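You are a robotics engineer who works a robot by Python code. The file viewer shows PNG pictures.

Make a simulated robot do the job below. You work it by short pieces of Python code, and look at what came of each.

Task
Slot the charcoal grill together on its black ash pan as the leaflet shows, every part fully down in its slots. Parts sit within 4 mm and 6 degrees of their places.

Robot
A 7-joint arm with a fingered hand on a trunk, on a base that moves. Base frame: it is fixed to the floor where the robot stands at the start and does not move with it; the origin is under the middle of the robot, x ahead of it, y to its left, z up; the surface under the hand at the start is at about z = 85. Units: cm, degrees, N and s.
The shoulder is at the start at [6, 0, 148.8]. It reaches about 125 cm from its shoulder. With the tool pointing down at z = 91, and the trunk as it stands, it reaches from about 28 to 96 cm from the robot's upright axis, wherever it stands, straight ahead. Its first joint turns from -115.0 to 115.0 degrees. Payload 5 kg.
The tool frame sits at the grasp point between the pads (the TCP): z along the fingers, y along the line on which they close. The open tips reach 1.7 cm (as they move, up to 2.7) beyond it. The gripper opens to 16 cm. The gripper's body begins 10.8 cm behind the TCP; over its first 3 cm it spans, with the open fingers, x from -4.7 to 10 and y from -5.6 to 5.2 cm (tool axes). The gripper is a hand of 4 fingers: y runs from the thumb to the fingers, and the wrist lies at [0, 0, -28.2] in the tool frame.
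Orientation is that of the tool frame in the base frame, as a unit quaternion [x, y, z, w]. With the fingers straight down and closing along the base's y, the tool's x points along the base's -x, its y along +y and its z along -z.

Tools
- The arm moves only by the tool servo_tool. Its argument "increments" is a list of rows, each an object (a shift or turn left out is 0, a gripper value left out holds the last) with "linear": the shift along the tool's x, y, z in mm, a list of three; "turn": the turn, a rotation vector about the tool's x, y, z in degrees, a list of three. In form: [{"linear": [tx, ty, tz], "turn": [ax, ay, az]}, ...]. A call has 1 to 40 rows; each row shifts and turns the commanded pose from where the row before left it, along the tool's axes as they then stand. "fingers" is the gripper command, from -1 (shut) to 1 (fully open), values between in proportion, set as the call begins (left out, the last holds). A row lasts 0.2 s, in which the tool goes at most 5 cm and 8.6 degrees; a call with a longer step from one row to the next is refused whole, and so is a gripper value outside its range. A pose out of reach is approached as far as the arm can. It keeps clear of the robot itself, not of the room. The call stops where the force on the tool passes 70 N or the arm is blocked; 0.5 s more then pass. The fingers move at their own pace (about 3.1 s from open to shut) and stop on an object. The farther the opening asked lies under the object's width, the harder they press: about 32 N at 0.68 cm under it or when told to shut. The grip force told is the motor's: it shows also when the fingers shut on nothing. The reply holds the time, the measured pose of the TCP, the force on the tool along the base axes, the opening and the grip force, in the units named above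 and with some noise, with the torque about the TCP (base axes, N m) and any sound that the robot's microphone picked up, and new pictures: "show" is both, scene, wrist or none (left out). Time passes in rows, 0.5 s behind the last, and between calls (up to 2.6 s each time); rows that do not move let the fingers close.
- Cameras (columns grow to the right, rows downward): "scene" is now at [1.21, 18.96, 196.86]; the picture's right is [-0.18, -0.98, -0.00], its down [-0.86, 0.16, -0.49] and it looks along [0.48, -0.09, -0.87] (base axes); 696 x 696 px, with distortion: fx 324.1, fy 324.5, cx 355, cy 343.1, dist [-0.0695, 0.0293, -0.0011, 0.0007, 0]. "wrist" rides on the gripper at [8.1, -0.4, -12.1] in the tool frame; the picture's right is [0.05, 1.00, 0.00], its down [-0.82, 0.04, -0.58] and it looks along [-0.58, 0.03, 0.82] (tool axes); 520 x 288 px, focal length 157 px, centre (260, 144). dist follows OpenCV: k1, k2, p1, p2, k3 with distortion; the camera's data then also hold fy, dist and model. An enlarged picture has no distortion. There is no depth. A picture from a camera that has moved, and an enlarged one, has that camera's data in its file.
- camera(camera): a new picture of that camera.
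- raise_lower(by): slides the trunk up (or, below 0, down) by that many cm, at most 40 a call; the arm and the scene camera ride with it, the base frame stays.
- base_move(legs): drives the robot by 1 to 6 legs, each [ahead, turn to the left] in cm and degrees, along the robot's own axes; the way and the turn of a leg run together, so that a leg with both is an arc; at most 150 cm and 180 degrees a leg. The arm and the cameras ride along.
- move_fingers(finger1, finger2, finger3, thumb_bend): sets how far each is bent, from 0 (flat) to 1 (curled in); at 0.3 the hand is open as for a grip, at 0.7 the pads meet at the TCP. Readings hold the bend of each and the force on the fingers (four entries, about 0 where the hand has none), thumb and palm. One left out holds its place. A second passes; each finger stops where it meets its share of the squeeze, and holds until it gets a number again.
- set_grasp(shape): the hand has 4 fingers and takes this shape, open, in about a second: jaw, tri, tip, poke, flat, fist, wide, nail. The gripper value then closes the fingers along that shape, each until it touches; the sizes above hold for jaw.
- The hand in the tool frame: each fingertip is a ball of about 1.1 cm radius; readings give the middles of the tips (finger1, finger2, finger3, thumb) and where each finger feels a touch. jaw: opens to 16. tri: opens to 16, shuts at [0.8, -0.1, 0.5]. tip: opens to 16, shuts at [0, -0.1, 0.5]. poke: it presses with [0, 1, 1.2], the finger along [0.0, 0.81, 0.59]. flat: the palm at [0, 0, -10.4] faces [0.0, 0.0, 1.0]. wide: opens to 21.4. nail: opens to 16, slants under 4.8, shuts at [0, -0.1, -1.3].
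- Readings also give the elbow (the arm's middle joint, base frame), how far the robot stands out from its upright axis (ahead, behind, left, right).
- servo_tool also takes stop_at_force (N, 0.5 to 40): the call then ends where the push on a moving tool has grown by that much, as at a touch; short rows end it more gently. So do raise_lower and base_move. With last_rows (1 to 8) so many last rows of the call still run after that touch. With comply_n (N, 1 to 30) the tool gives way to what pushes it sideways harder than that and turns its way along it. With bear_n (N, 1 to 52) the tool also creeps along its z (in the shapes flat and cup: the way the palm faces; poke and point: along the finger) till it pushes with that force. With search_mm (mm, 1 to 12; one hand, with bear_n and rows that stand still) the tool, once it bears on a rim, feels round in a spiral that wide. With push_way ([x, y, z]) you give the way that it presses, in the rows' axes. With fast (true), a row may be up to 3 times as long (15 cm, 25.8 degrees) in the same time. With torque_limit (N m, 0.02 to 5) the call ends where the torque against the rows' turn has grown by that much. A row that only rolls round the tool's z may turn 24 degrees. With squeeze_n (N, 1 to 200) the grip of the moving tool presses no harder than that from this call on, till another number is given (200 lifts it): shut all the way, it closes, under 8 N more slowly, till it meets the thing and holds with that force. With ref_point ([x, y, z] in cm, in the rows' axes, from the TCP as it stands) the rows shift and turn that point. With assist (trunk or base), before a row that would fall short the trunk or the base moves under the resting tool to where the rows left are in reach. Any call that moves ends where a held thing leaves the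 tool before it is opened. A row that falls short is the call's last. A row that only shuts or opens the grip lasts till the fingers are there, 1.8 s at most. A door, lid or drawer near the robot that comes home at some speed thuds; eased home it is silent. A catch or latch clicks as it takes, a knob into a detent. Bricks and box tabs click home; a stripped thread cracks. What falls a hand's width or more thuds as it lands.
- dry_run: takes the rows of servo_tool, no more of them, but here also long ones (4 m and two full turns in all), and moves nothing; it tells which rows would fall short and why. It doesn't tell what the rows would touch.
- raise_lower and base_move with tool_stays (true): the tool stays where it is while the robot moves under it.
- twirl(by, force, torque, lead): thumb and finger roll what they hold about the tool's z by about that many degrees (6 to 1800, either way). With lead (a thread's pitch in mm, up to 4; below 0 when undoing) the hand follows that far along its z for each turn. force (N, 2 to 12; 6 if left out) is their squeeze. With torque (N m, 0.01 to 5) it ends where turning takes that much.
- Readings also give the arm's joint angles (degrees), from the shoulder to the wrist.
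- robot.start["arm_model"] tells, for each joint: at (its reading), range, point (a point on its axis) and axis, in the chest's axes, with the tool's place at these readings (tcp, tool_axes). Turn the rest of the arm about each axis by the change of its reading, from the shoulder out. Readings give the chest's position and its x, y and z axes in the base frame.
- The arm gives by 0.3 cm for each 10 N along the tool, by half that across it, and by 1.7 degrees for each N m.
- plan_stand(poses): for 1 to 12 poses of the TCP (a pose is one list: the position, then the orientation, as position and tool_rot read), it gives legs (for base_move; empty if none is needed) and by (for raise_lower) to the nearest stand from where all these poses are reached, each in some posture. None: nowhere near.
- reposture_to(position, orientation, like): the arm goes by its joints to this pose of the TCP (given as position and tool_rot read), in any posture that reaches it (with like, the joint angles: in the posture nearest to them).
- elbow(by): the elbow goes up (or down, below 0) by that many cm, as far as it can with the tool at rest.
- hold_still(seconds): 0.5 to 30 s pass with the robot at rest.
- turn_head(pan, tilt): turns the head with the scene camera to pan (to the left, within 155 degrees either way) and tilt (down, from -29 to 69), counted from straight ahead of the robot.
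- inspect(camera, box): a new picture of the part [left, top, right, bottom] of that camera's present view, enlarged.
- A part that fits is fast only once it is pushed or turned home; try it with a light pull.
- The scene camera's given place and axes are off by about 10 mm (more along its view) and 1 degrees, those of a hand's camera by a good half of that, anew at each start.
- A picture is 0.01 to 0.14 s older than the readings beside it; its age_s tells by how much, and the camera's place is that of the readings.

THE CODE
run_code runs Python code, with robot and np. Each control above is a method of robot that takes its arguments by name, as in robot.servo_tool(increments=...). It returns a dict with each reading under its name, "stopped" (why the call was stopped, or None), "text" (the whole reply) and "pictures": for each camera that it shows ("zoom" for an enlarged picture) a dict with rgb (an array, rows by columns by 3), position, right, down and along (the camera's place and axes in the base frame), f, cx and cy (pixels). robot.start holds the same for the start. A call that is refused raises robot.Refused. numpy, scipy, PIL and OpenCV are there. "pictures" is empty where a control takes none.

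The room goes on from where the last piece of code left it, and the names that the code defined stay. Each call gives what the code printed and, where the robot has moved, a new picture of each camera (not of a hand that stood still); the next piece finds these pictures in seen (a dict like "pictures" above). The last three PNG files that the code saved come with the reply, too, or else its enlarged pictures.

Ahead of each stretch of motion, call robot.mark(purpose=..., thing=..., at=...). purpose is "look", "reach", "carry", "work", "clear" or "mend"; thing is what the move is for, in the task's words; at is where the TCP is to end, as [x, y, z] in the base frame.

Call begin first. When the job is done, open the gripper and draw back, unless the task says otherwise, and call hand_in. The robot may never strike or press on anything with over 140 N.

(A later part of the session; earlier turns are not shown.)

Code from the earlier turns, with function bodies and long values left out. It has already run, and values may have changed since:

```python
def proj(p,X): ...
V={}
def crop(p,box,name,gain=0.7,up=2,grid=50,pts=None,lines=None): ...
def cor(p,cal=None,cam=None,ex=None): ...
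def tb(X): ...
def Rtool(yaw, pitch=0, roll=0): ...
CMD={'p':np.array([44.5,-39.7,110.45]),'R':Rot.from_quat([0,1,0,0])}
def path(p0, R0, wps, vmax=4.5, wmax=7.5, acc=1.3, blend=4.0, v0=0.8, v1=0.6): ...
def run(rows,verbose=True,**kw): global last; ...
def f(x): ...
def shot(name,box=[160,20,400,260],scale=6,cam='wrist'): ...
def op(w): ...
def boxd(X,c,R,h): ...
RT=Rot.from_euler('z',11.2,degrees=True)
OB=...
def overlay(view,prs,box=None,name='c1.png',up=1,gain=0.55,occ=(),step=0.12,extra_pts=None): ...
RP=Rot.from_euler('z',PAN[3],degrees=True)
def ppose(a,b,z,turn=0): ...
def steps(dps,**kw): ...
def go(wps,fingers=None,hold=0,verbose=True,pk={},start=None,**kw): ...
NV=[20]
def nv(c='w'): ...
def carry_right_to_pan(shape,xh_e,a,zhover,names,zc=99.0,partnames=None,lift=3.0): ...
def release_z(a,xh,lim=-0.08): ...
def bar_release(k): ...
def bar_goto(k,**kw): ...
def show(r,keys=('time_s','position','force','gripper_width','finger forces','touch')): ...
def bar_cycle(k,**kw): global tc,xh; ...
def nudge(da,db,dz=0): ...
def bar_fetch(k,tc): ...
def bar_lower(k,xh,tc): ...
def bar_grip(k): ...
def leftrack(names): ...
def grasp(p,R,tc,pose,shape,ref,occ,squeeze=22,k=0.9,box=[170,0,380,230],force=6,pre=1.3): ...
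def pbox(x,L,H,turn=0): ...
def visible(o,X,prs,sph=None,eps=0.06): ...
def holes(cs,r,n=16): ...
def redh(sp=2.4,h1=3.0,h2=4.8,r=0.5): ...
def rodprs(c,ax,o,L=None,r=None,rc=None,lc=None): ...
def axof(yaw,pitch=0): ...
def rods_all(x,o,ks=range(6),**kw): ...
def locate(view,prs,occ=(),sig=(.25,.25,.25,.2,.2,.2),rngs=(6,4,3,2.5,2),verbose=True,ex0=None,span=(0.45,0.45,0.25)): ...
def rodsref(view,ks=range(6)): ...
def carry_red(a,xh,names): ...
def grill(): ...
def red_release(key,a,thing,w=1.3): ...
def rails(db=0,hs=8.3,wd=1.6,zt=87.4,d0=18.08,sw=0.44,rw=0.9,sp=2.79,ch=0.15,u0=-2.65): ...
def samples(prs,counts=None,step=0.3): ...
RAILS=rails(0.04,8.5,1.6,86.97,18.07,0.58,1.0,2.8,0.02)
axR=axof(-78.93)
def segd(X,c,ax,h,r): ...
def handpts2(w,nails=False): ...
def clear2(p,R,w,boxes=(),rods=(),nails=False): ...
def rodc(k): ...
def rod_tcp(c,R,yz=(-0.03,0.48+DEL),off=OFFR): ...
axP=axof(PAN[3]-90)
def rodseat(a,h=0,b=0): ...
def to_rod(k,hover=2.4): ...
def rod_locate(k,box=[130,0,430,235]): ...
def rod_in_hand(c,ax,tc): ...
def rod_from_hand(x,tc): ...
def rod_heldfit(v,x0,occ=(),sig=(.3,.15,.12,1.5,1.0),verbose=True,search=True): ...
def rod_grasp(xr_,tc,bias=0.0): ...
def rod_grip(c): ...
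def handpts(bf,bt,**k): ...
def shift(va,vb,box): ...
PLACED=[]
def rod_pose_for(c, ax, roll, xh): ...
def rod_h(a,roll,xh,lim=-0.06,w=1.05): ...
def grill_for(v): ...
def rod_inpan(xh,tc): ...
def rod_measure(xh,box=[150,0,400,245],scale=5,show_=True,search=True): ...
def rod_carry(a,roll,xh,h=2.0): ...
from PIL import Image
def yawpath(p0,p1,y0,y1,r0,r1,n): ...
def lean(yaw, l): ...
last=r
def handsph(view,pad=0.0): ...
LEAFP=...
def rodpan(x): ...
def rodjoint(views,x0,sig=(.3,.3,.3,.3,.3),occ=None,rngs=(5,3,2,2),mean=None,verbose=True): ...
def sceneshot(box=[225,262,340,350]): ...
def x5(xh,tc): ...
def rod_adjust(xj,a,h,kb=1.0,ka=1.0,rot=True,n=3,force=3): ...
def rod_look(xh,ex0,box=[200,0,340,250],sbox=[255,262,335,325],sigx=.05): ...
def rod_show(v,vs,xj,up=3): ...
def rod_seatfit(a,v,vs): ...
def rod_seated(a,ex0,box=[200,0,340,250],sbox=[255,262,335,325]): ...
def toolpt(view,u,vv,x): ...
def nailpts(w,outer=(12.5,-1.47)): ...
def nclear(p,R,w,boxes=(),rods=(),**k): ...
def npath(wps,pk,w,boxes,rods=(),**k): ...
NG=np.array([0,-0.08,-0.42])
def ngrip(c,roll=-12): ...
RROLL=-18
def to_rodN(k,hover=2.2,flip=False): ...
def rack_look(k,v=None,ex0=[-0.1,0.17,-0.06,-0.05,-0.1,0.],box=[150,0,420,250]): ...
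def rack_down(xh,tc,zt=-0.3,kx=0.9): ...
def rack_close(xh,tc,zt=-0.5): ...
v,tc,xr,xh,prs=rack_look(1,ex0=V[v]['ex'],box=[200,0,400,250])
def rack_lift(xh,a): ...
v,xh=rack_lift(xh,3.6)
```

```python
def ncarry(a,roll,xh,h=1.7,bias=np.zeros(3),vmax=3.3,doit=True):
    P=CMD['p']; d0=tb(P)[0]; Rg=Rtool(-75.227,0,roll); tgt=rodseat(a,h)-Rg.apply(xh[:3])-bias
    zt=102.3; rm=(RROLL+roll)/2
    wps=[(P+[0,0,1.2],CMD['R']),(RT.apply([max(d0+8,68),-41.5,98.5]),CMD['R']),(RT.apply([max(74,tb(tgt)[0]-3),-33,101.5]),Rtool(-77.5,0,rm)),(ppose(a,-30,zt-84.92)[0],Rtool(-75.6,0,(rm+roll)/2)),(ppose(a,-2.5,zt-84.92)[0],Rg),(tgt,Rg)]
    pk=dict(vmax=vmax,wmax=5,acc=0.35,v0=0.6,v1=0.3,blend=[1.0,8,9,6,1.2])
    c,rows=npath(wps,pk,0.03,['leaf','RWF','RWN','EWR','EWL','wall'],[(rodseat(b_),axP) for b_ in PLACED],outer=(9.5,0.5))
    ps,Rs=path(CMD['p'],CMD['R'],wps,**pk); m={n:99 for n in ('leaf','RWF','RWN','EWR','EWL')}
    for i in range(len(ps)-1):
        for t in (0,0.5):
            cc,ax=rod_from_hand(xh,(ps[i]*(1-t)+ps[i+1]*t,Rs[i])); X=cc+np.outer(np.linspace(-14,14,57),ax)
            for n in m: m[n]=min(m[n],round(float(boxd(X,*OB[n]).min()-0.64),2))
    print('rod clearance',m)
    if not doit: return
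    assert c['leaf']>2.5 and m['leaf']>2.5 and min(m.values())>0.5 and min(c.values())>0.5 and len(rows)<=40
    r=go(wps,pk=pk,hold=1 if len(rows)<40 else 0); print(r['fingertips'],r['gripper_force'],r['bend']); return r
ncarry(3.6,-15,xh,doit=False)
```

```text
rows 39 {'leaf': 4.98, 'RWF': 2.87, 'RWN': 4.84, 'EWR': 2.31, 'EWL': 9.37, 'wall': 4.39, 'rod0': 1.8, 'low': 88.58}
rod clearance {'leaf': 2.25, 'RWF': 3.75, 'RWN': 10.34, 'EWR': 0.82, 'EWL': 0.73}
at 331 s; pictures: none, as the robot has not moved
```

```python
def ncarry(a,roll,xh,h=1.7,bias=np.zeros(3),vmax=3.3,doit=True):
    P=CMD['p']; d0=tb(P)[0]; Rg=Rtool(-75.227,0,roll); tgt=rodseat(a,h)-Rg.apply(xh[:3])-bias
    zt=102.3; rm=(RROLL+roll)/2
    wps=[(P+[0,0,1.2],CMD['R']),(RT.apply([max(d0+8,68),-42.8,98.5]),CMD['R']),(RT.apply([max(74,tb(tgt)[0]-3),-33,101.5]),Rtool(-77.5,0,rm)),(ppose(a,-30,zt-84.92)[0],Rtool(-75.6,0,(rm+roll)/2)),(ppose(a,-2.5,zt-84.92)[0],Rg),(tgt,Rg)]
    pk=dict(vmax=vmax,wmax=5,acc=0.35,v0=0.6,v1=0.3,blend=[1.0,8,9,6,1.2])
    c,rows=npath(wps,pk,0.03,['leaf','RWF','RWN','EWR','EWL','wall'],[(rodseat(b_),axP) for b_ in PLACED],outer=(9.5,0.5))
    ps,Rs=path(CMD['p'],CMD['R'],wps,**pk); m={n:99 for n in ('leaf','RWF','RWN','EWR','EWL')}
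    for i in range(len(ps)-1):
        for t in (0,0.5):
            cc,ax=rod_from_hand(xh,(ps[i]*(1-t)+ps[i+1]*t,Rs[i])); X=cc+np.outer(np.linspace(-14,14,57),ax)
            for n in m: m[n]=min(m[n],round(float(boxd(X,*OB[n]).min()-0.64),2))
    print('rod clearance',m)
    if not doit: return
    assert c['leaf']>2.5 and m['leaf']>2.2 and min(m.values())>0.5 and min(c.values())>0.5 and len(rows)<=40
    r=go(wps,pk=pk,hold=1 if len(rows)<40 else 0); print(r['fingertips'],r['gripper_force'],r['bend']); return r
r=ncarry(3.6,-15,xh)
if not r['stopped']:
    v,vs,xh,tc,xj=rod_look(xh,[-0.15,0.17,-0.06,-0.05,-0.1,0.],sbox=[225,262,340,350]); rod_show(v,vs,xj)
```

```text
rows 39 {'leaf': 5.98, 'RWF': 2.87, 'RWN': 4.84, 'EWR': 2.31, 'EWL': 9.37, 'wall': 4.39, 'rod0': 1.8, 'low': 88.58}
rod clearance {'leaf': 2.55, 'RWF': 3.75, 'RWN': 10.33, 'EWR': 0.82, 'EWL': 0.73}
stopped: None | ypr [-75.24   0.17  14.51] | time_s 340.0 | position [80.73, 36.44, 100.4] | force [-0.1, -0.7, -1.0] | gripper_width 0.0 | finger forces [0.0, 16.4, 0.0, 0.1, 17.6, 0.0] | touch [None, [-0.05, 0.16, -0.3], None, [-0.02, -0.51, -0.28]]
   cmd [ 80.69  35.97 100.73] err [ 0.04  0.47 -0.33] rot err [ 0.04  0.51 -0.01]
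[[3.01, 9.49, 0.42], [0.06, 0.91, -1.09], [-2.97, 9.45, 0.4], [-0.09, -1.24, -1.28]] 20.6 [0.26, 0.74, 0.26, 0.85]
n {'w99': 1255} med|r| 0.33 x [-0.183, 0.146, -0.054, -0.046, 0.081, -0.101] sd [0.011, 0.018, 0.01, 0.044, 0.027, 0.019]
  score 0.84 tcp [ 80.55  36.42 100.52] [-75.25   0.24  14.25] tcp-cmd [-0.15  0.45 -0.2 ]
in hand [ 0.   -0.11 -0.15 -0.11 -0.05] wrist only [ 3.57  0.48  1.54 -0.02  0.06]
n {'s100': 1482} med|r| 0.34 x [-0.01, 0.049, 0.015, 0.002, -0.011, -0.022] sd [0.03, 0.039, 0.019, 0.01, 0.01, 0.027]
rod joint n {'w99': 386, 's100': 206} med 0.21 a,b,h,da,dz [3.589, 0.47, 1.467, -0.0, -0.006] sd [0.005, 0.015, 0.013, 0.007, 0.015]
at 340 s; pictures: scene, wrist
```

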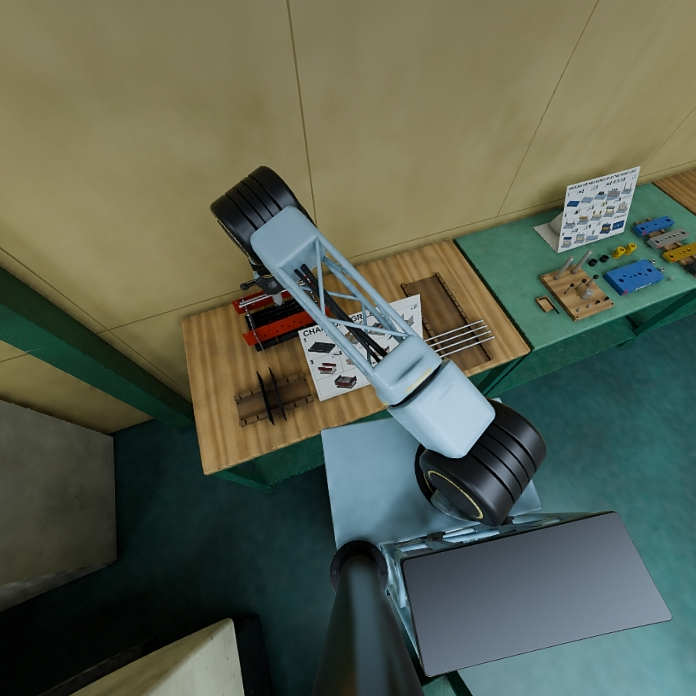

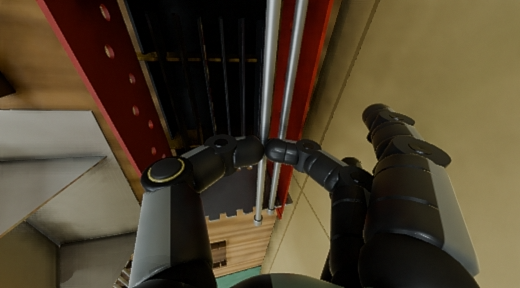

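```python
def rod_show(v,vs,xj,up=3):
    a=rodpan(xj); w=cor(V[v]); e=proj(w,a[0]+np.outer([-12.5,12.5],a[1])); e=e[e[:,1].argmax()]
    I1=overlay(v,grill_for(v)+rodprs(*a,w['position']),box=[max(0,e[0]-130),e[1]-130,e[0]+130,min(e[1]+110,w['rgb'].shape[0])],up=3,name=None,gain=0.55)
    s=cor(V[vs]); e=proj(s,a[0]+a[1]*12.5)[0]
    I2=overlay(vs,grill_for(vs)+rodprs(*a,s['position']),box=[max(0,e[0]-70),max(0,e[1]-90),e[0]+130,e[1]+90],up=4,name=None,gain=0.7,occ=[LEAFP])
    I=Image.new('RGB',(I1.width+I2.width,max(I1.height,I2.height))); I.paste(I1,(0,0)); I.paste(I2,(I1.width,0)); I.save('c%d.png'%(NV[0]%3+1))
SB=[225,275,320,350]
r=rod_adjust(xj,3.6,0.95)
v,vs,xh,tc,xj=rod_look(xh,V[v]['ex'],sbox=SB); rod_show(v,vs,xj)
```

```text
stopped: None | ypr [-75.24   0.17  14.51] | time_s 341.0 | position [80.75, 36.01, 99.84] | force [-0.2, -0.4, -1.2] | gripper_width 0.0 | finger forces [0.1, 16.4, 0.0, 0.1, 17.7, 0.1] | touch [None, [0.08, 0.12, -0.28], None, [-0.02, -0.58, -0.31]]
   cmd [ 80.82  35.52 100.21] err [-0.07  0.49 -0.37] rot err [ 0.02  0.51 -0.01]
n {'w101': 1212} med|r| 0.30 x [-0.282, 0.075, -0.035, -0.09, 0.135, -0.027] sd [0.011, 0.017, 0.009, 0.041, 0.027, 0.019]
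  score 0.85 tcp [80.5  35.96 99.93] [-75.24   0.24  14.24] tcp-cmd [-0.33  0.44 -0.28]
in hand [ 0.01 -0.11 -0.14 -0.1   0.05] wrist only [ 3.4   0.05  0.93 -0.01  0.04]
n {'s102': 1525} med|r| 0.36 x [-0.012, 0.047, 0.021, 0.003, -0.013, -0.032] sd [0.03, 0.039, 0.019, 0.01, 0.01, 0.026]
rod joint n {'w101': 386, 's102': 204} med 0.14 a,b,h,da,dz [3.42, 0.036, 0.884, -0.005, 0.003] sd [0.005, 0.014, 0.013, 0.007, 0.015]
at 341 s; pictures: scene, wrist, c1.png
```

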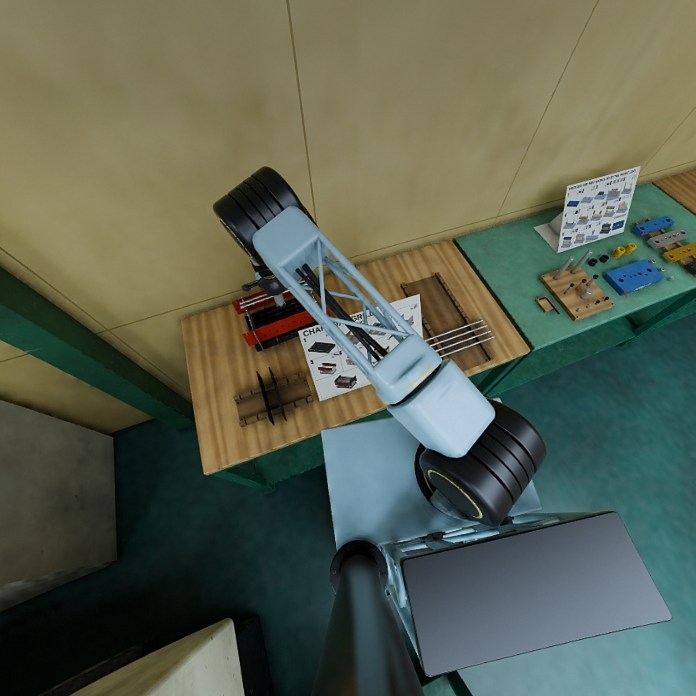

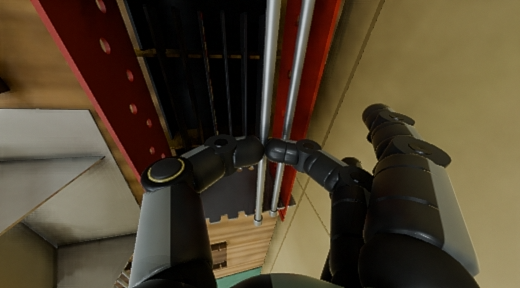

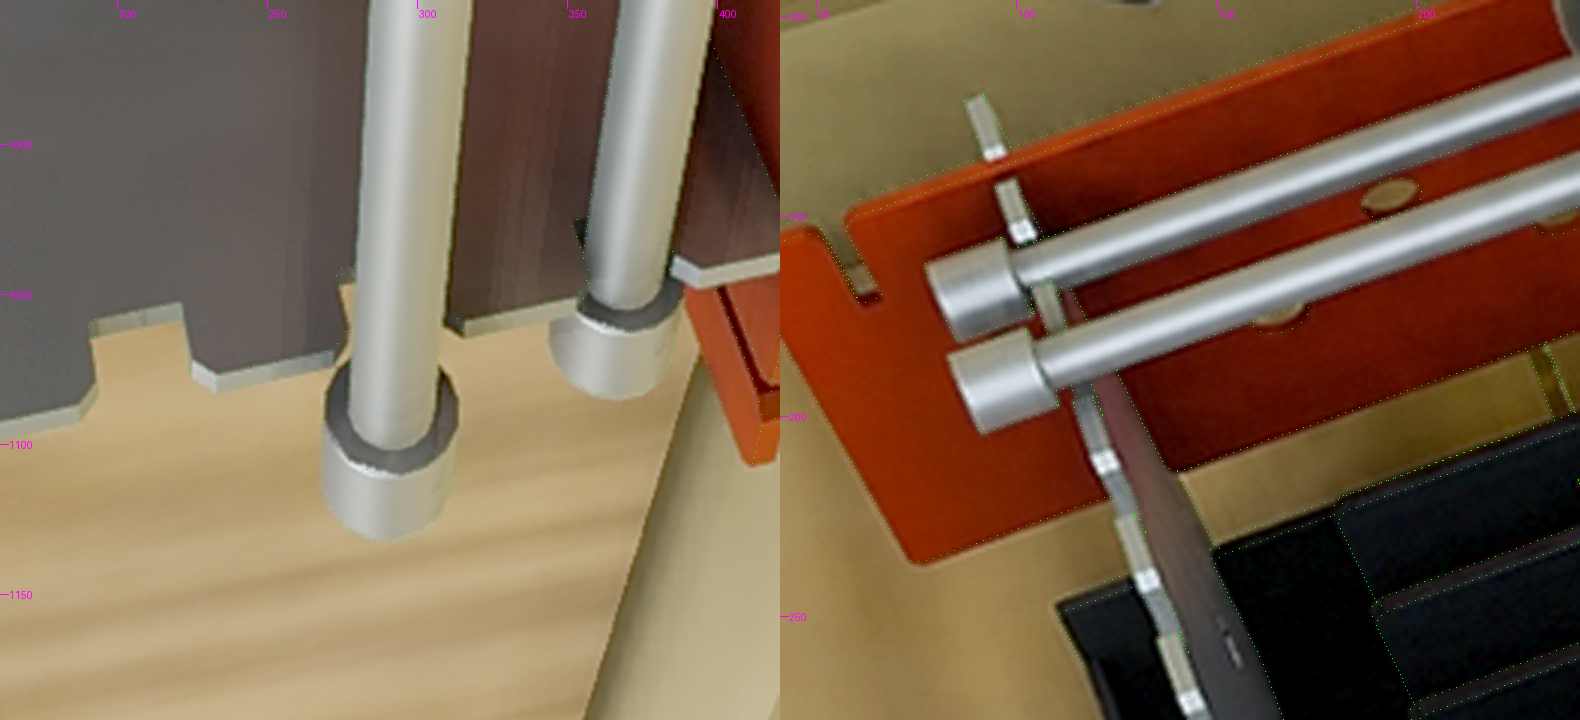

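```python
def rod_set(xj,a,h,force=2.5):
    d1=RP.apply([a-xj[0],-xj[1],-0.08]); d2=RP.apply([a-xj[0],-xj[1],h-xj[2]])
    wps=[(CMD['p']+d1,CMD['R']),(CMD['p']+d2,CMD['R'])] if xj[2]-h>0.2 else [(CMD['p']+d2,CMD['R'])]
    z0=last['position'][2]
    r=go(wps,pk=dict(vmax=0.3,acc=0.1,v0=0.2,v1=0.15,blend=0.1),stop_at_force=force); hh=xj[2]+r['position'][2]-z0; print('h by reading %.2f'%hh); return r,hh
def rod_release(w=1.0):
    robot.mark(purpose='clear',thing='rod',at=[float(x) for x in CMD['p']+[0,0,3.5]])
    r=run([{},{}],fingers=op(w)); print(r['fingertips'])
r,hh=rod_set(xj,3.6,0.12)
if hh<0.4:
    rod_release(1.4); v,vs,tc,xj=rod_seated(3.6,V[v]['ex'],sbox=SB)
else:
    v,vs,xh,tc,xj=rod_look(xh,V[v]['ex'],sbox=SB); rod_show(v,vs,xj)
```

```text
stopped: None | ypr [-75.24   0.17  14.51] | time_s 342.2 | position [80.98, 35.9, 99.11] | force [0.1, 0.1, -1.5] | gripper_width 0.0 | finger forces [0.0, 17.4, 0.0, 0.0, 18.9, 0.1] | touch [None, [0.04, 0.16, -0.32], None, [0.07, -0.39, -0.21]]
   cmd [81.01 35.53 99.44] err [-0.03  0.37 -0.33] rot err [ 0.02  0.51 -0.01]
h by reading 0.15
stopped: None | ypr [-75.24   0.17  14.51] | time_s 344.0 | position [81.0, 35.94, 99.1] | force [0.3, 0.5, 0.4] | gripper_width 1.37 | finger forces [0.0, 0.0, 0.1, 0.0, 0.0, 0.0]
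[[3.05, 12.47, -1.58], [-0.04, 1.64, -1.17], [-3.03, 12.54, -1.5], [0.01, -2.01, -1.42]]
n {'w103': 1233} med|r| 0.29 x [-0.156, 0.236, -0.053, 0.006, 0.098, 0.037] sd [0.009, 0.015, 0.008, 0.037, 0.023, 0.018]
  score 0.87 tcp [80.71 35.98 99.13] [-75.24   0.25  14.29] tcp-cmd [-0.29  0.45 -0.31]
n {'s104': 1517} med|r| 0.35 x [-0.019, 0.049, 0.02, 0.003, -0.012, -0.028] sd [0.03, 0.039, 0.019, 0.01, 0.01, 0.026]
rod joint n {'w103': 414, 's104': 206} med 0.21 a,b,h,da,dz [3.621, 0.001, -0.024, 0.029, -0.045] sd [0.005, 0.016, 0.014, 0.008, 0.016]
scores [1.94, 1.54, 1.89]
at 344 s; pictures: scene, wrist, c3.png
```

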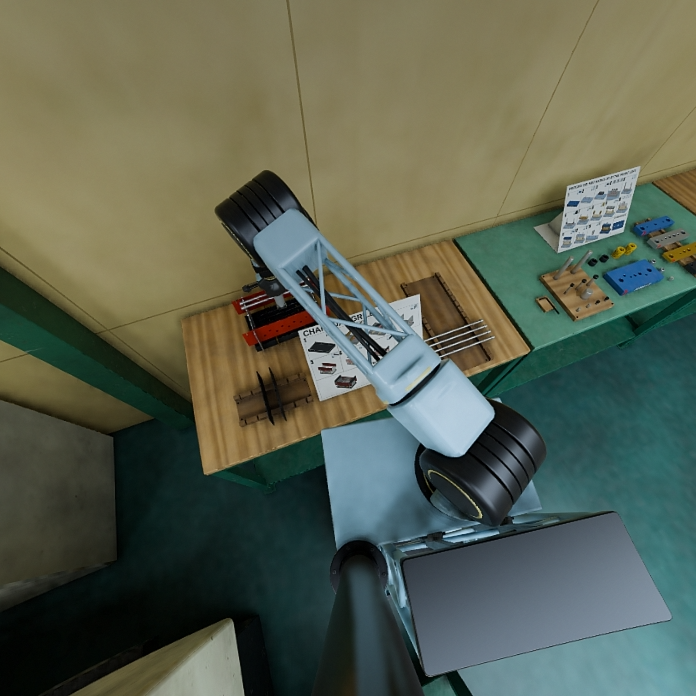

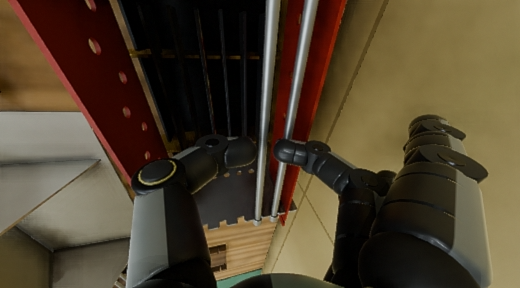

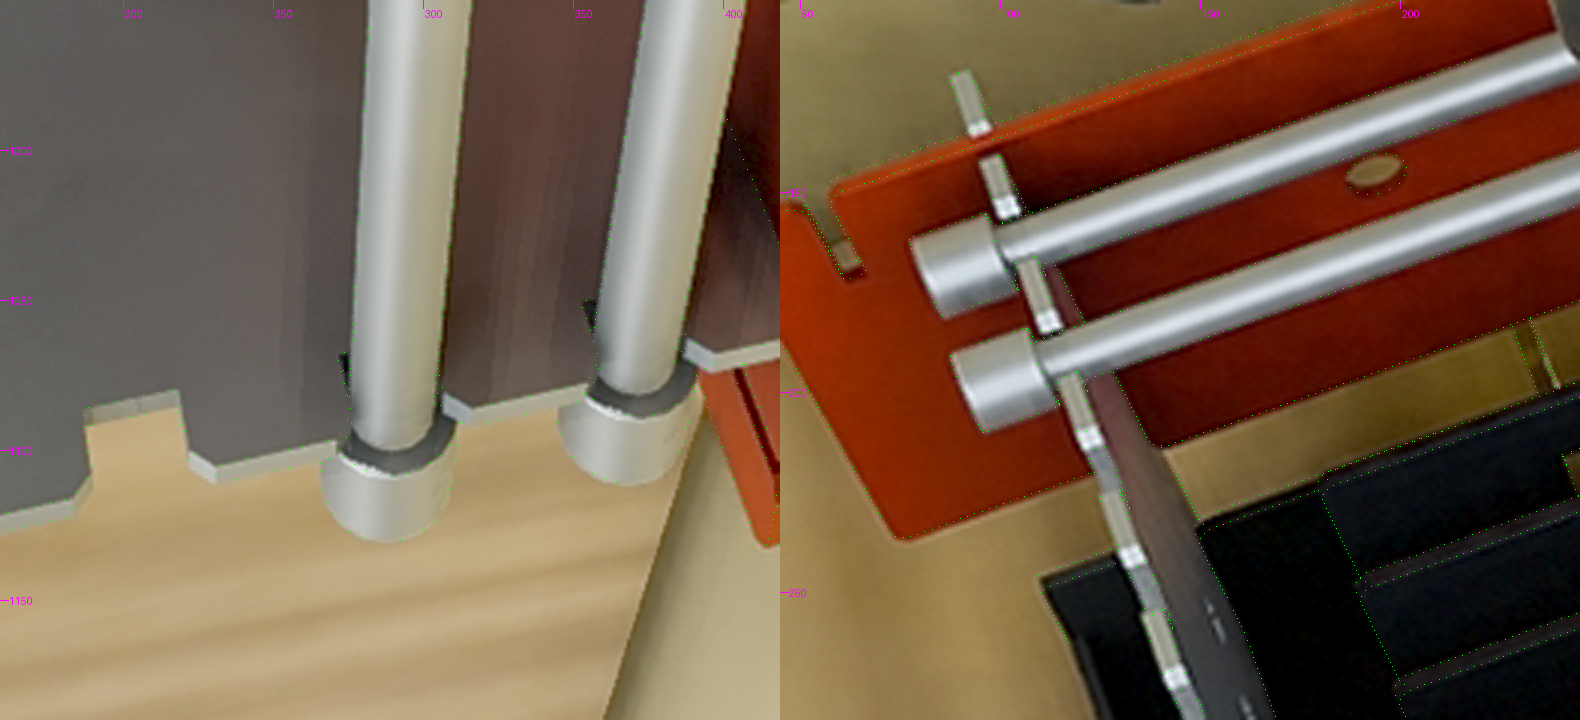

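```python
PLACED.append(3.6)
BR=np.array([-0.25,0.32,0.47]); BG=np.array([-0.2,0.45,-0.22])
def to_rodN(k,hover=1.6):
    p,R=ngrip(rodc(k),RROLL); p=p-BR; up=R.apply([0,0,-1]); P=CMD['p']; d0=tb(P)[0]; uc=CMD['R'].apply([0,0,-1])
    P1=P+uc*((102.8-P[2])/uc[2])
    wps=[(P1,CMD['R']),(RT.apply([max(d0-2,76),-2,103.3]),Rtool(-77,0,-14)),(RT.apply([73,-41,100]),Rtool(-78.9,0,-16)),(p+up*(hover+4)+[0,0,0.5],R),(p+up*hover,R)]
    pk=dict(vmax=4.6,wmax=8.2,acc=0.7,v0=0.5,v1=0.3,blend=[1.4,6,9,2.2])
    c,rows=npath(wps,pk,1.4,['leaf','RWN','RWF','EWR','baseR','wall'],[(rodc(j),axR) for j in range(k,6)]+[(rodseat(a),axP) for a in PLACED[-2:]])
    assert c['leaf']>2.5 and c['wall']>2 and c['EWR']>1 and c['rod0']>0.3
    robot.mark(purpose='reach',thing='rod',at=[float(x) for x in p+BR])
    return go(wps,pk=pk,hold=1)
EXR=[-0.03,0.22,0,0.05,0.08,0.1]
r=to_rodN(2)
v,tc,xr,xh,prs=rack_look(2,ex0=EXR,box=[200,0,400,250])
overlay(v,prs+RAILS,box=[0,550,800,1200],up=1.2,name='c1.png')
```

```text
rows 29 {'leaf': 5.05, 'RWN': 3.94, 'RWF': 1.86, 'EWR': 2.97, 'baseR': 1.8, 'wall': 3.31, 'rod0': 0.82, 'rod1': 1.23, 'rod2': 2.84, 'rod3': 4.76, 'rod4': 0.86, 'rod5': 0.55, 'low': 87.03}
stopped: None | ypr [-78.79  -0.25  17.47] | time_s 350.3 | position [51.89, -32.17, 88.22] | force [-0.5, -0.8, -0.4] | gripper_width 1.38 | finger forces [0.0, 0.0, 0.0, 0.1, 0.1, 0.0]
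   cmd [ 52.22 -32.67  87.78] err [-0.33  0.5   0.44] rot err [-0.34  0.47  0.14]
n {'w105': 1041} med|r| 0.30 x [-0.044, 0.132, -0.167, -0.068, 0.061, 0.014] sd [0.006, 0.008, 0.009, 0.024, 0.024, 0.015]
  score 0.83 tcp [ 51.8  -32.2   88.21] [-78.85  -0.17  17.27] tcp-cmd [-0.43  0.47  0.44]
n {'w105': 178} med|r| 0.13 x [52.255, -32.257, 87.083, -78.932] sd [0.027, 0.067, 0.036, 0.023]
rod score 0.99 shift [ 0.01  0.04 -0.02] in tool [-0.14  0.08  1.21  0.13 -0.14]
at 350 s; pictures: scene, wrist, c1.png
```

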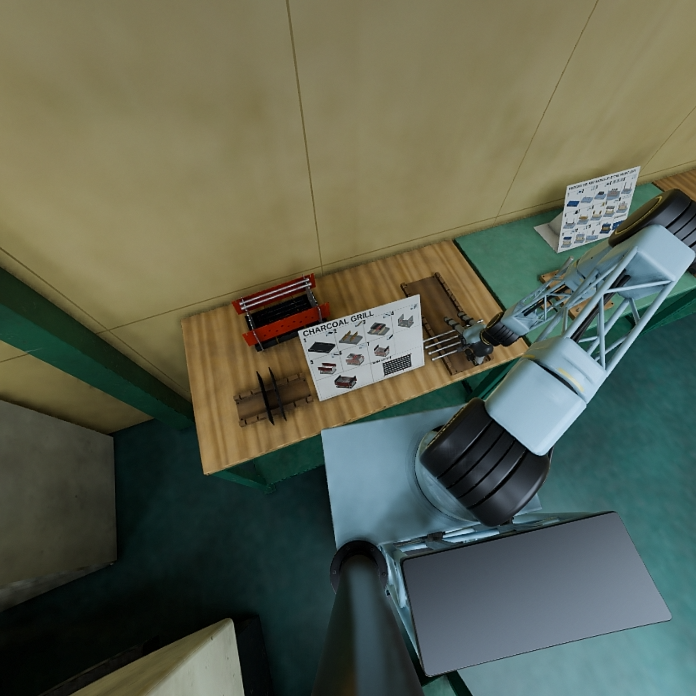

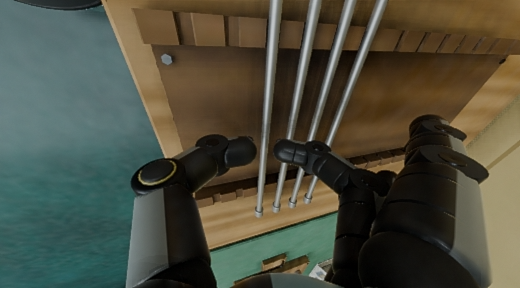

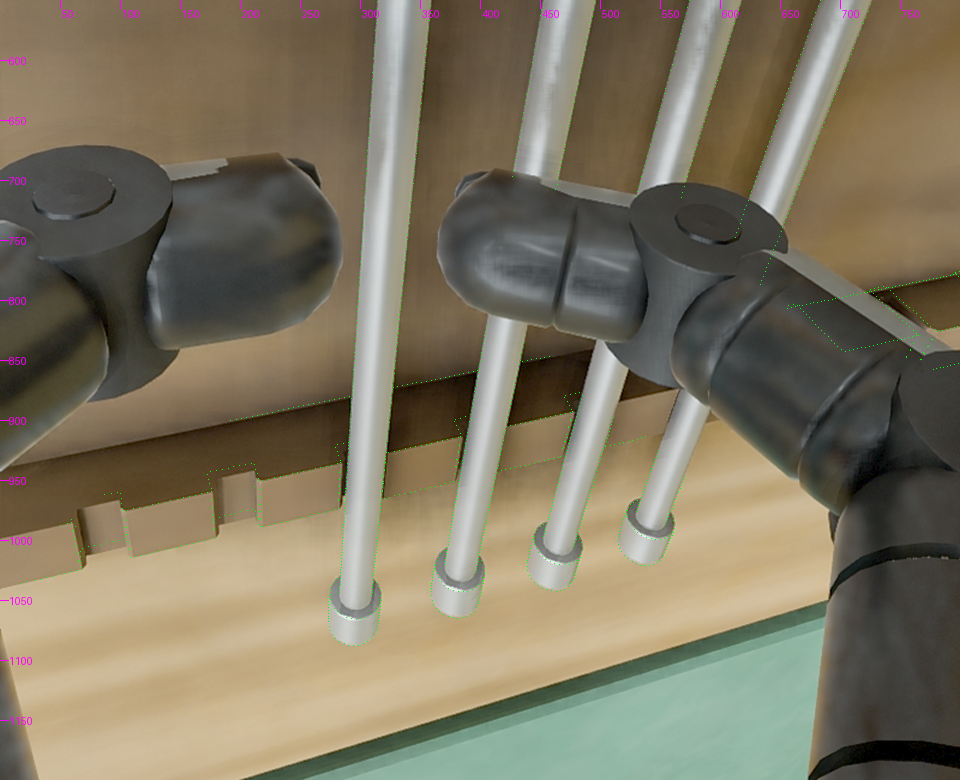

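```python
def rack_close(xh,tc,zt=-0.5):
    d=tc[1].apply([xh[0],xh[1]-NG[1],xh[2]-zt])
    if not(-0.64<xh[2]<-0.39 and abs(xh[1]-NG[1])<0.17 and abs(xh[0])<0.2):
        r=go([(CMD['p']+d,CMD['R'])],pk=dict(vmax=0.3,acc=0.2,v0=0.3,v1=0.25),stop_at_force=4)
    r=run([{}],fingers=-1,squeeze_n=5); print(r['fingertips'],r['gripper_force'])
    r=run([{},{}],fingers=-1,squeeze_n=20); print(r['fingertips'],r['gripper_force'],r['bend'])
def rack_take(k,a,xh,tc,v):
    r=rack_down(xh,tc,zt=-0.55); assert not r['stopped']
    v,tc,xr,xh,prs=rack_look(k,ex0=V[v]['ex'],box=[200,0,400,250])
    rack_close(xh,tc)
    v,tc,xr,xh,prs=rack_look(k,ex0=V[v]['ex'],box=[200,0,400,250])
    assert -0.7<xh[2]<-0.3 and abs(xh[0])<0.3 and last['finger forces'][4]>2.5
    return rack_lift(xh,a)
v,xh=rack_take(2,1.2,xh,tc,v)
```

```text
stopped: None | ypr [-78.79  -0.25  17.47] | time_s 351.6 | position [52.62, -32.18, 86.49] | force [-0.3, -1.0, 1.6] | gripper_width 1.41 | finger forces [0.1, 2.0, 0.0, 0.1, 0.0, 0.0] | touch [None, [0.0, 2.36, -0.35], None, None]
   cmd [ 52.91 -32.67  86.14] err [-0.29  0.49  0.35] rot err [-0.34  0.47  0.14]
n {'w106': 932} med|r| 0.44 x [-0.097, 0.201, -0.065, -0.033, 0.033, 0.044] sd [0.006, 0.007, 0.009, 0.023, 0.032, 0.016]
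  score 0.82 tcp [ 52.66 -32.16  86.52] [-78.85  -0.18  17.38] tcp-cmd [-0.26  0.5   0.37]
n {'w106': 175} med|r| 0.15 x [52.255, -32.267, 87.077, -78.95] sd [0.026, 0.072, 0.032, 0.021]
rod score 0.99 shift [ 0.    0.03 -0.02] in tool [-0.03 -0.23 -0.66  0.15 -0.14]
stopped: None | ypr [-78.79  -0.25  17.47] | time_s 352.7 | position [52.5, -32.19, 86.66] | force [-0.5, 0.8, 0.8] | gripper_width 1.37 | finger forces [0.0, 1.9, 0.1, 0.0, 0.1, 0.0] | touch [None, [0.07, 2.53, -0.29], None, None]
   cmd [ 52.73 -32.73  86.25] err [-0.23  0.54  0.41] rot err [-0.34  0.47  0.14]
stopped: None | ypr [-78.79  -0.25  17.47] | time_s 354.0 | position [52.52, -32.18, 86.68] | force [0.1, 0.0, 1.3] | gripper_width 0.22 | finger forces [0.0, 4.2, 0.0, 0.1, 3.3, 0.1] | touch [None, [0.04, 0.29, -0.77], None, [0.09, -0.5, -0.85]]
[[2.92, 11.22, -0.64], [-0.01, 1.06, -1.19], [-3.02, 11.22, -0.48], [0.03, -1.42, -1.33]] 5.1
stopped: None | ypr [-78.79  -0.25  17.47] | time_s 355.0 | position [52.58, -32.3, 86.61] | force [-0.5, 0.0, 3.5] | gripper_width 0.19 | finger forces [0.1, 4.7, 0.0, 0.0, 4.2, 0.1] | touch [None, [0.01, 0.21, -0.76], None, [-0.09, -0.57, -0.81]]
[[3.01, 11.39, -0.55], [-0.01, 1.06, -1.19], [-3.02, 11.22, -0.48], [0.06, -1.41, -1.5]] 5.6 [0.12, 0.75, 0.13, 0.87]
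n {'w107': 839} med|r| 0.33 x [0.197, 0.167, -0.145, -0.117, -0.067, -0.035] sd [0.007, 0.007, 0.011, 0.024, 0.039, 0.018]
  score 0.84 tcp [ 52.49 -32.21  86.64] [-78.87  -0.25  17.3 ] tcp-cmd [-0.24  0.51  0.39]
n {'w107': 161} med|r| 0.16 x [52.256, -32.266, 87.077, -78.939] sd [0.027, 0.072, 0.033, 0.022]
rod score 0.99 shift [ 0.01  0.03 -0.02] in tool [-0.01 -0.1  -0.49  0.14 -0.22]
stopped: None | ypr [-78.79  -0.25  17.47] | time_s 356.9 | position [52.61, -32.59, 89.15] | force [-0.5, -0.2, -0.8] | gripper_width 0.01 | finger forces [0.1, 12.0, 0.0, 0.1, 11.9, 0.0] | touch [None, [-0.01, 0.19, -0.41], None, [0.03, -0.48, -0.39]]
[[3.08, 10.4, 0.06], [-0.04, 0.98, -1.06], [-2.95, 11.26, -0.5], [0.02, -1.31, -1.47]] 17.3 [0.2, 0.75, 0.11, 0.85]
n {'w108': 158} med|r| 0.09 x [-0.002, -0.123, -0.243, -0.109, -0.016] sd [0.049, 0.003, 0.044, 0.021, 0.209]
  rod scores [0.98, 0.98, 0.98, 0.89]
at 357 s; pictures: scene, wrist, c1.png
```

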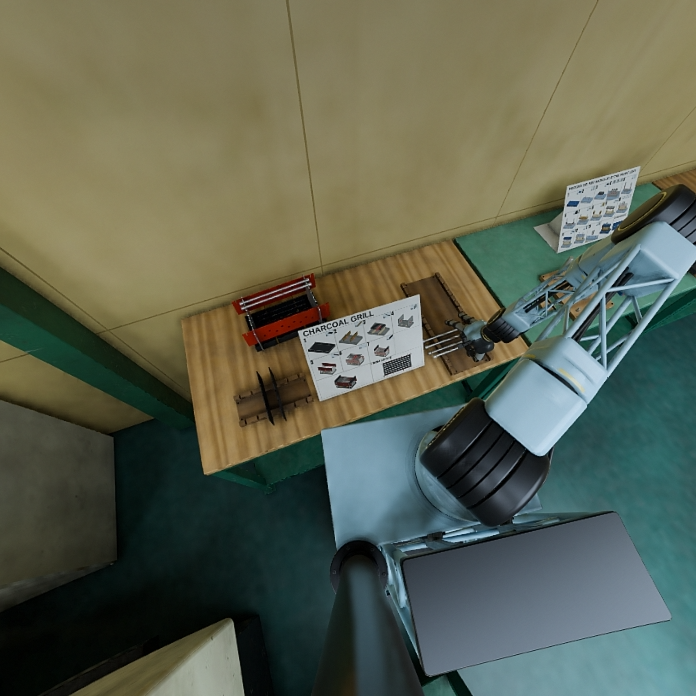

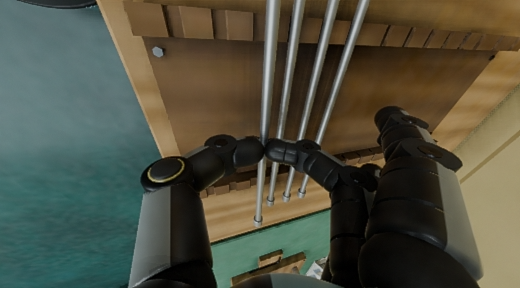

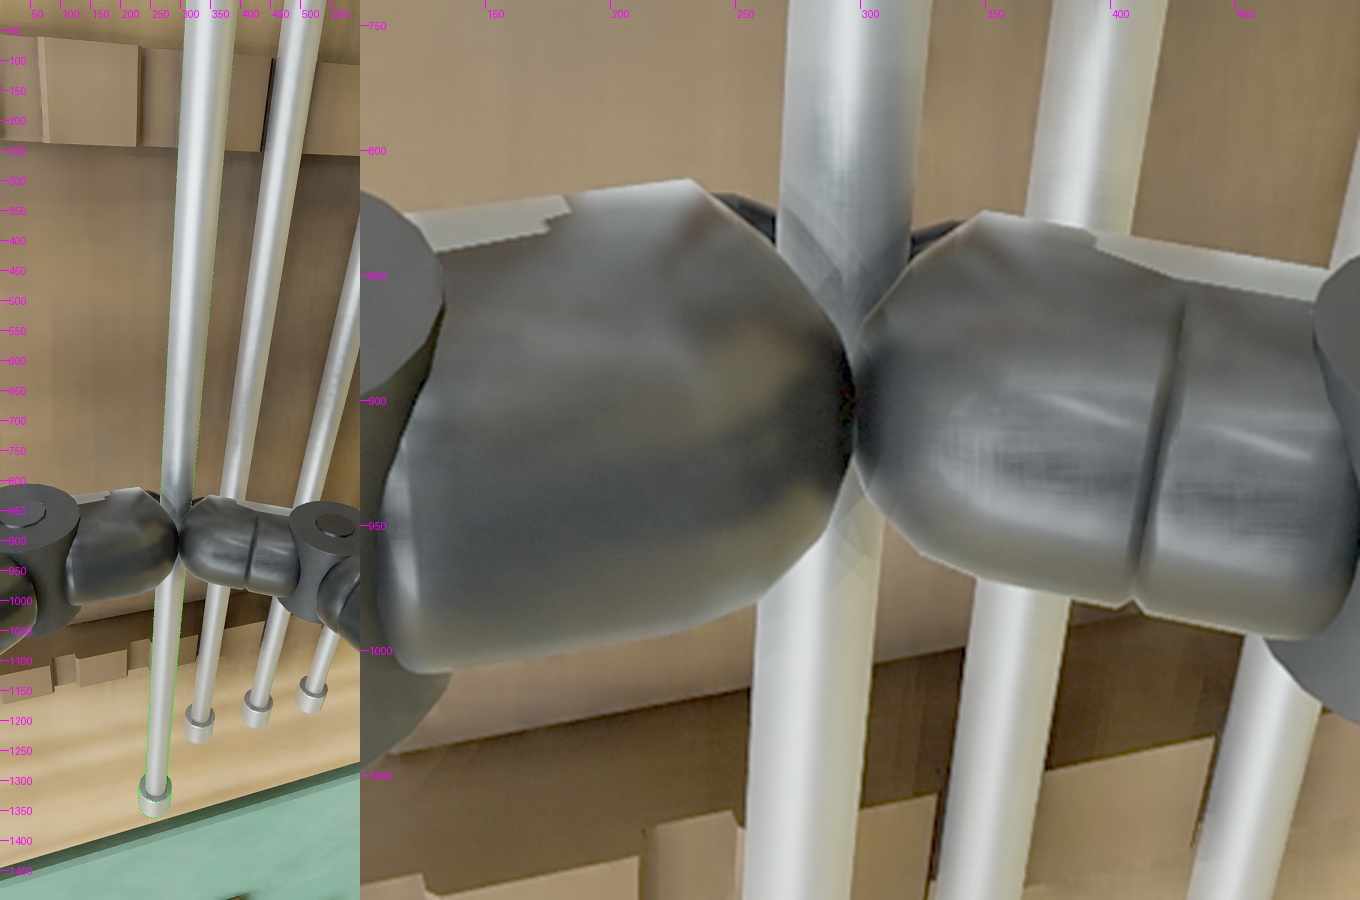

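```python
EXG=[-0.2,0.15,-0.05,-0.04,0.1,-0.03]
r=ncarry(1.2,-15,xh,h=1.55,bias=BG)
if not r['stopped']:
    v,vs,xh,tc,xj=rod_look(xh,EXG,sbox=SB); rod_show(v,vs,xj)
```

```text
rows 38 {'leaf': 5.92, 'RWF': 2.95, 'RWN': 3.64, 'EWR': 2.31, 'EWL': 9.27, 'wall': 6.78, 'rod0': 3.02, 'rod1': 1.69, 'low': 88.66}
rod clearance {'leaf': 2.67, 'RWF': 5.99, 'RWN': 8.06, 'EWR': 0.85, 'EWL': 0.89}
stopped: None | ypr [-75.28  -0.11  14.15] | time_s 364.9 | position [78.49, 35.39, 100.19] | force [-0.3, 0.3, -1.2] | gripper_width 0.01 | finger forces [0.0, 18.6, 0.0, 0.0, 19.1, 0.0] | touch [None, [0.03, 0.16, -0.36], None, [-0.03, -0.46, -0.34]]
   cmd [ 78.62  34.92 100.67] err [-0.13  0.47 -0.48] rot err [-0.32  0.79 -0.05]
[[3.03, 9.56, 0.42], [-0.04, 0.98, -1.06], [-2.97, 10.41, 0.17], [-0.01, -1.33, -1.31]] 20.4 [0.26, 0.75, 0.19, 0.85]
n {'w109': 1503} med|r| 0.35 x [-0.221, 0.1, 0.007, -0.041, 0.081, -0.006] sd [0.009, 0.017, 0.009, 0.038, 0.023, 0.019]
  score 0.82 tcp [ 78.26  35.29 100.31] [-75.3   -0.04  14.  ] tcp-cmd [-0.36  0.37 -0.36]
in hand [ 0.01 -0.11 -0.29 -0.12 -0.36] wrist only [ 1.03 -0.02  1.46 -0.03  0.06]
n {'s110': 1525} med|r| 0.31 x [-0.016, 0.043, 0.016, 0.002, -0.011, -0.023] sd [0.03, 0.039, 0.019, 0.01, 0.01, 0.026]
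rod joint n {'w109': 389, 's110': 201} med 0.22 a,b,h,da,dz [1.058, -0.027, 1.379, -0.004, -0.014] sd [0.005, 0.015, 0.014, 0.008, 0.016]
at 365 s; pictures: scene, wrist, c3.png
```

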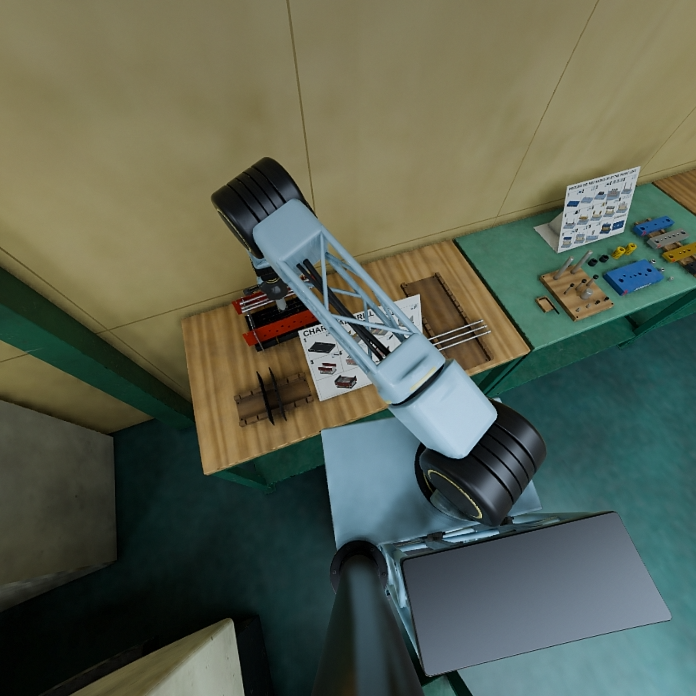

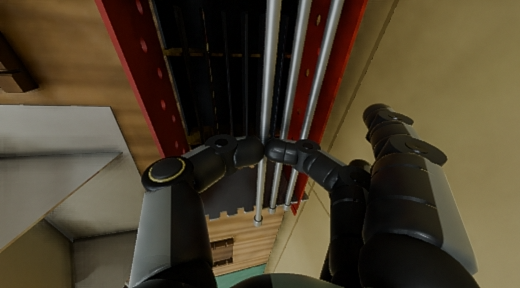

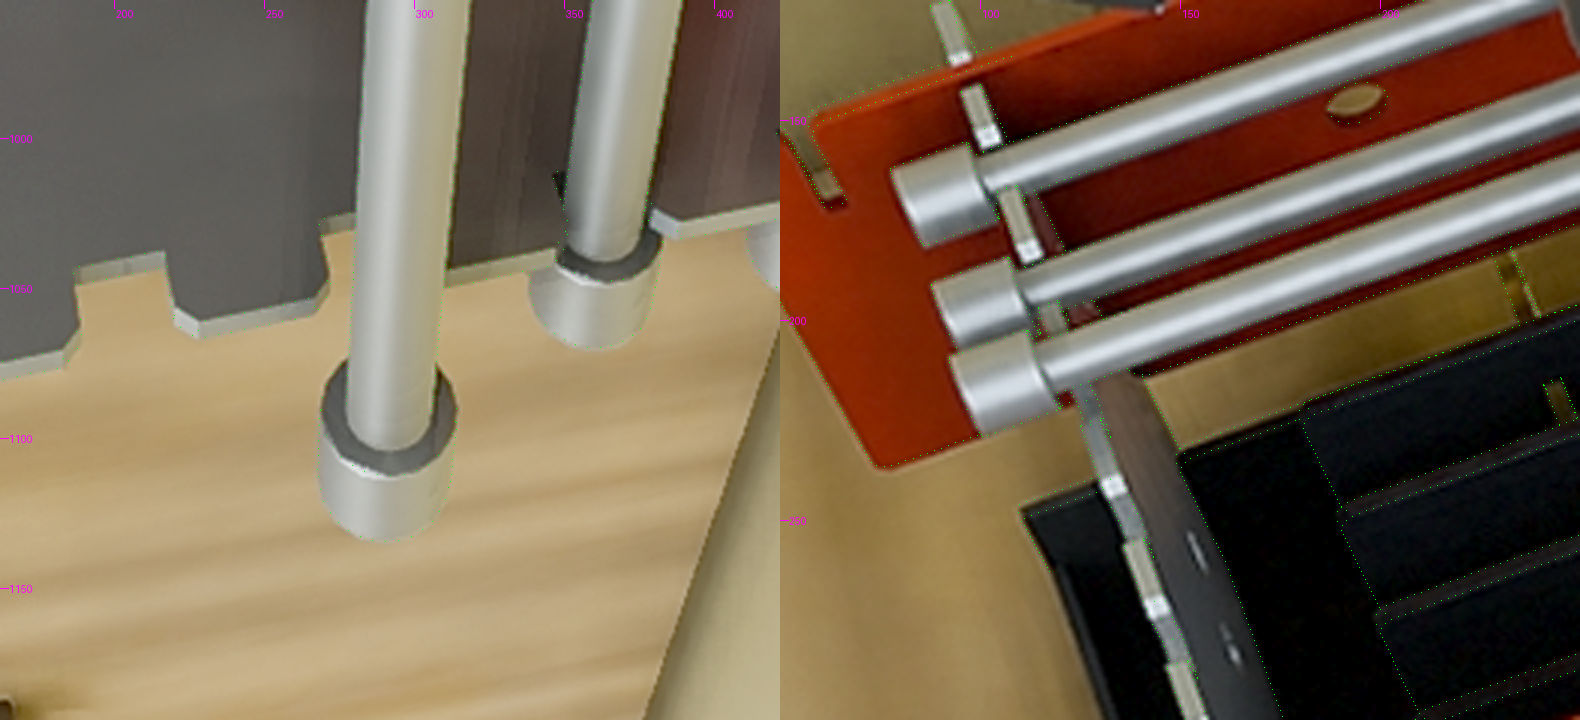

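```python
def rod_set(xj,a,h,force=2.5):
    d1=RP.apply([a-xj[0],-xj[1],-max(0.08,min(0.45,xj[2]-0.95))]); d2=RP.apply([a-xj[0],-xj[1],h-xj[2]])
    wps=[(CMD['p']+d1,CMD['R']),(CMD['p']+d2,CMD['R'])] if xj[2]-h>0.5 else [(CMD['p']+d2,CMD['R'])]
    z0=last['position'][2]
    r=go(wps,pk=dict(vmax=0.32,acc=0.1,v0=0.3,v1=0.15,blend=0.15),stop_at_force=force); hh=xj[2]+r['position'][2]-z0; print('h by reading %.2f'%hh); return r,hh
def rod_finish(a,h,xj,xh,v):
    r,hh=rod_set(xj,a,h)
    if hh<h+0.3:
        rod_release(1.4); v,vs,tc,xj=rod_seated(a,V[v]['ex'],sbox=SB)
    else:
        v,vs,xh,tc,xj=rod_look(xh,V[v]['ex'],sbox=SB); rod_show(v,vs,xj); print('NOT RELEASED')
    return v,vs,xh,tc,xj
v,vs,xh,tc,xj=rod_finish(1.2,0.17,xj,xh,v)
```

```text
stopped: None | ypr [-75.26   0.05  14.18] | time_s 366.3 | position [78.71, 35.25, 99.09] | force [-0.8, 0.2, 0.1] | gripper_width 0.01 | finger forces [0.0, 18.9, 0.0, 0.0, 19.1, 0.0] | touch [None, [-0.01, 0.1, -0.46], None, [0.01, -0.45, -0.38]]
   cmd [78.75 34.98 99.46] err [-0.04  0.27 -0.37] rot err [-0.16  0.81 -0.03]
h by reading 0.28
stopped: None | ypr [-75.26   0.05  14.18] | time_s 368.3 | position [78.71, 35.32, 99.29] | force [-0.1, -0.2, 0.5] | gripper_width 1.42 | finger forces [0.0, 0.0, 0.0, 0.1, 0.0, 0.0]
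[[3.03, 12.33, -1.46], [-0.01, 1.88, -1.16], [-3.04, 12.0, -1.05], [0.03, -1.98, -1.41]]
n {'w111': 1563} med|r| 0.37 x [-0.172, 0.134, 0.016, 0.099, -0.087, -0.024] sd [0.007, 0.014, 0.008, 0.033, 0.02, 0.018]
  score 0.84 tcp [78.42 35.29 99.23] [-75.31   0.01  14.08] tcp-cmd [-0.33  0.31 -0.22]
n {'s112': 1496} med|r| 0.31 x [-0.019, 0.044, 0.014, 0.002, -0.011, -0.024] sd [0.03, 0.039, 0.019, 0.01, 0.01, 0.026]
rod joint n {'w111': 415, 's112': 184} med 0.24 a,b,h,da,dz [1.188, -0.083, 0.016, 0.01, 0.002] sd [0.006, 0.018, 0.015, 0.008, 0.018]
scores [1.95, 1.45, 1.88]
at 368 s; pictures: scene, wrist, c2.png
```

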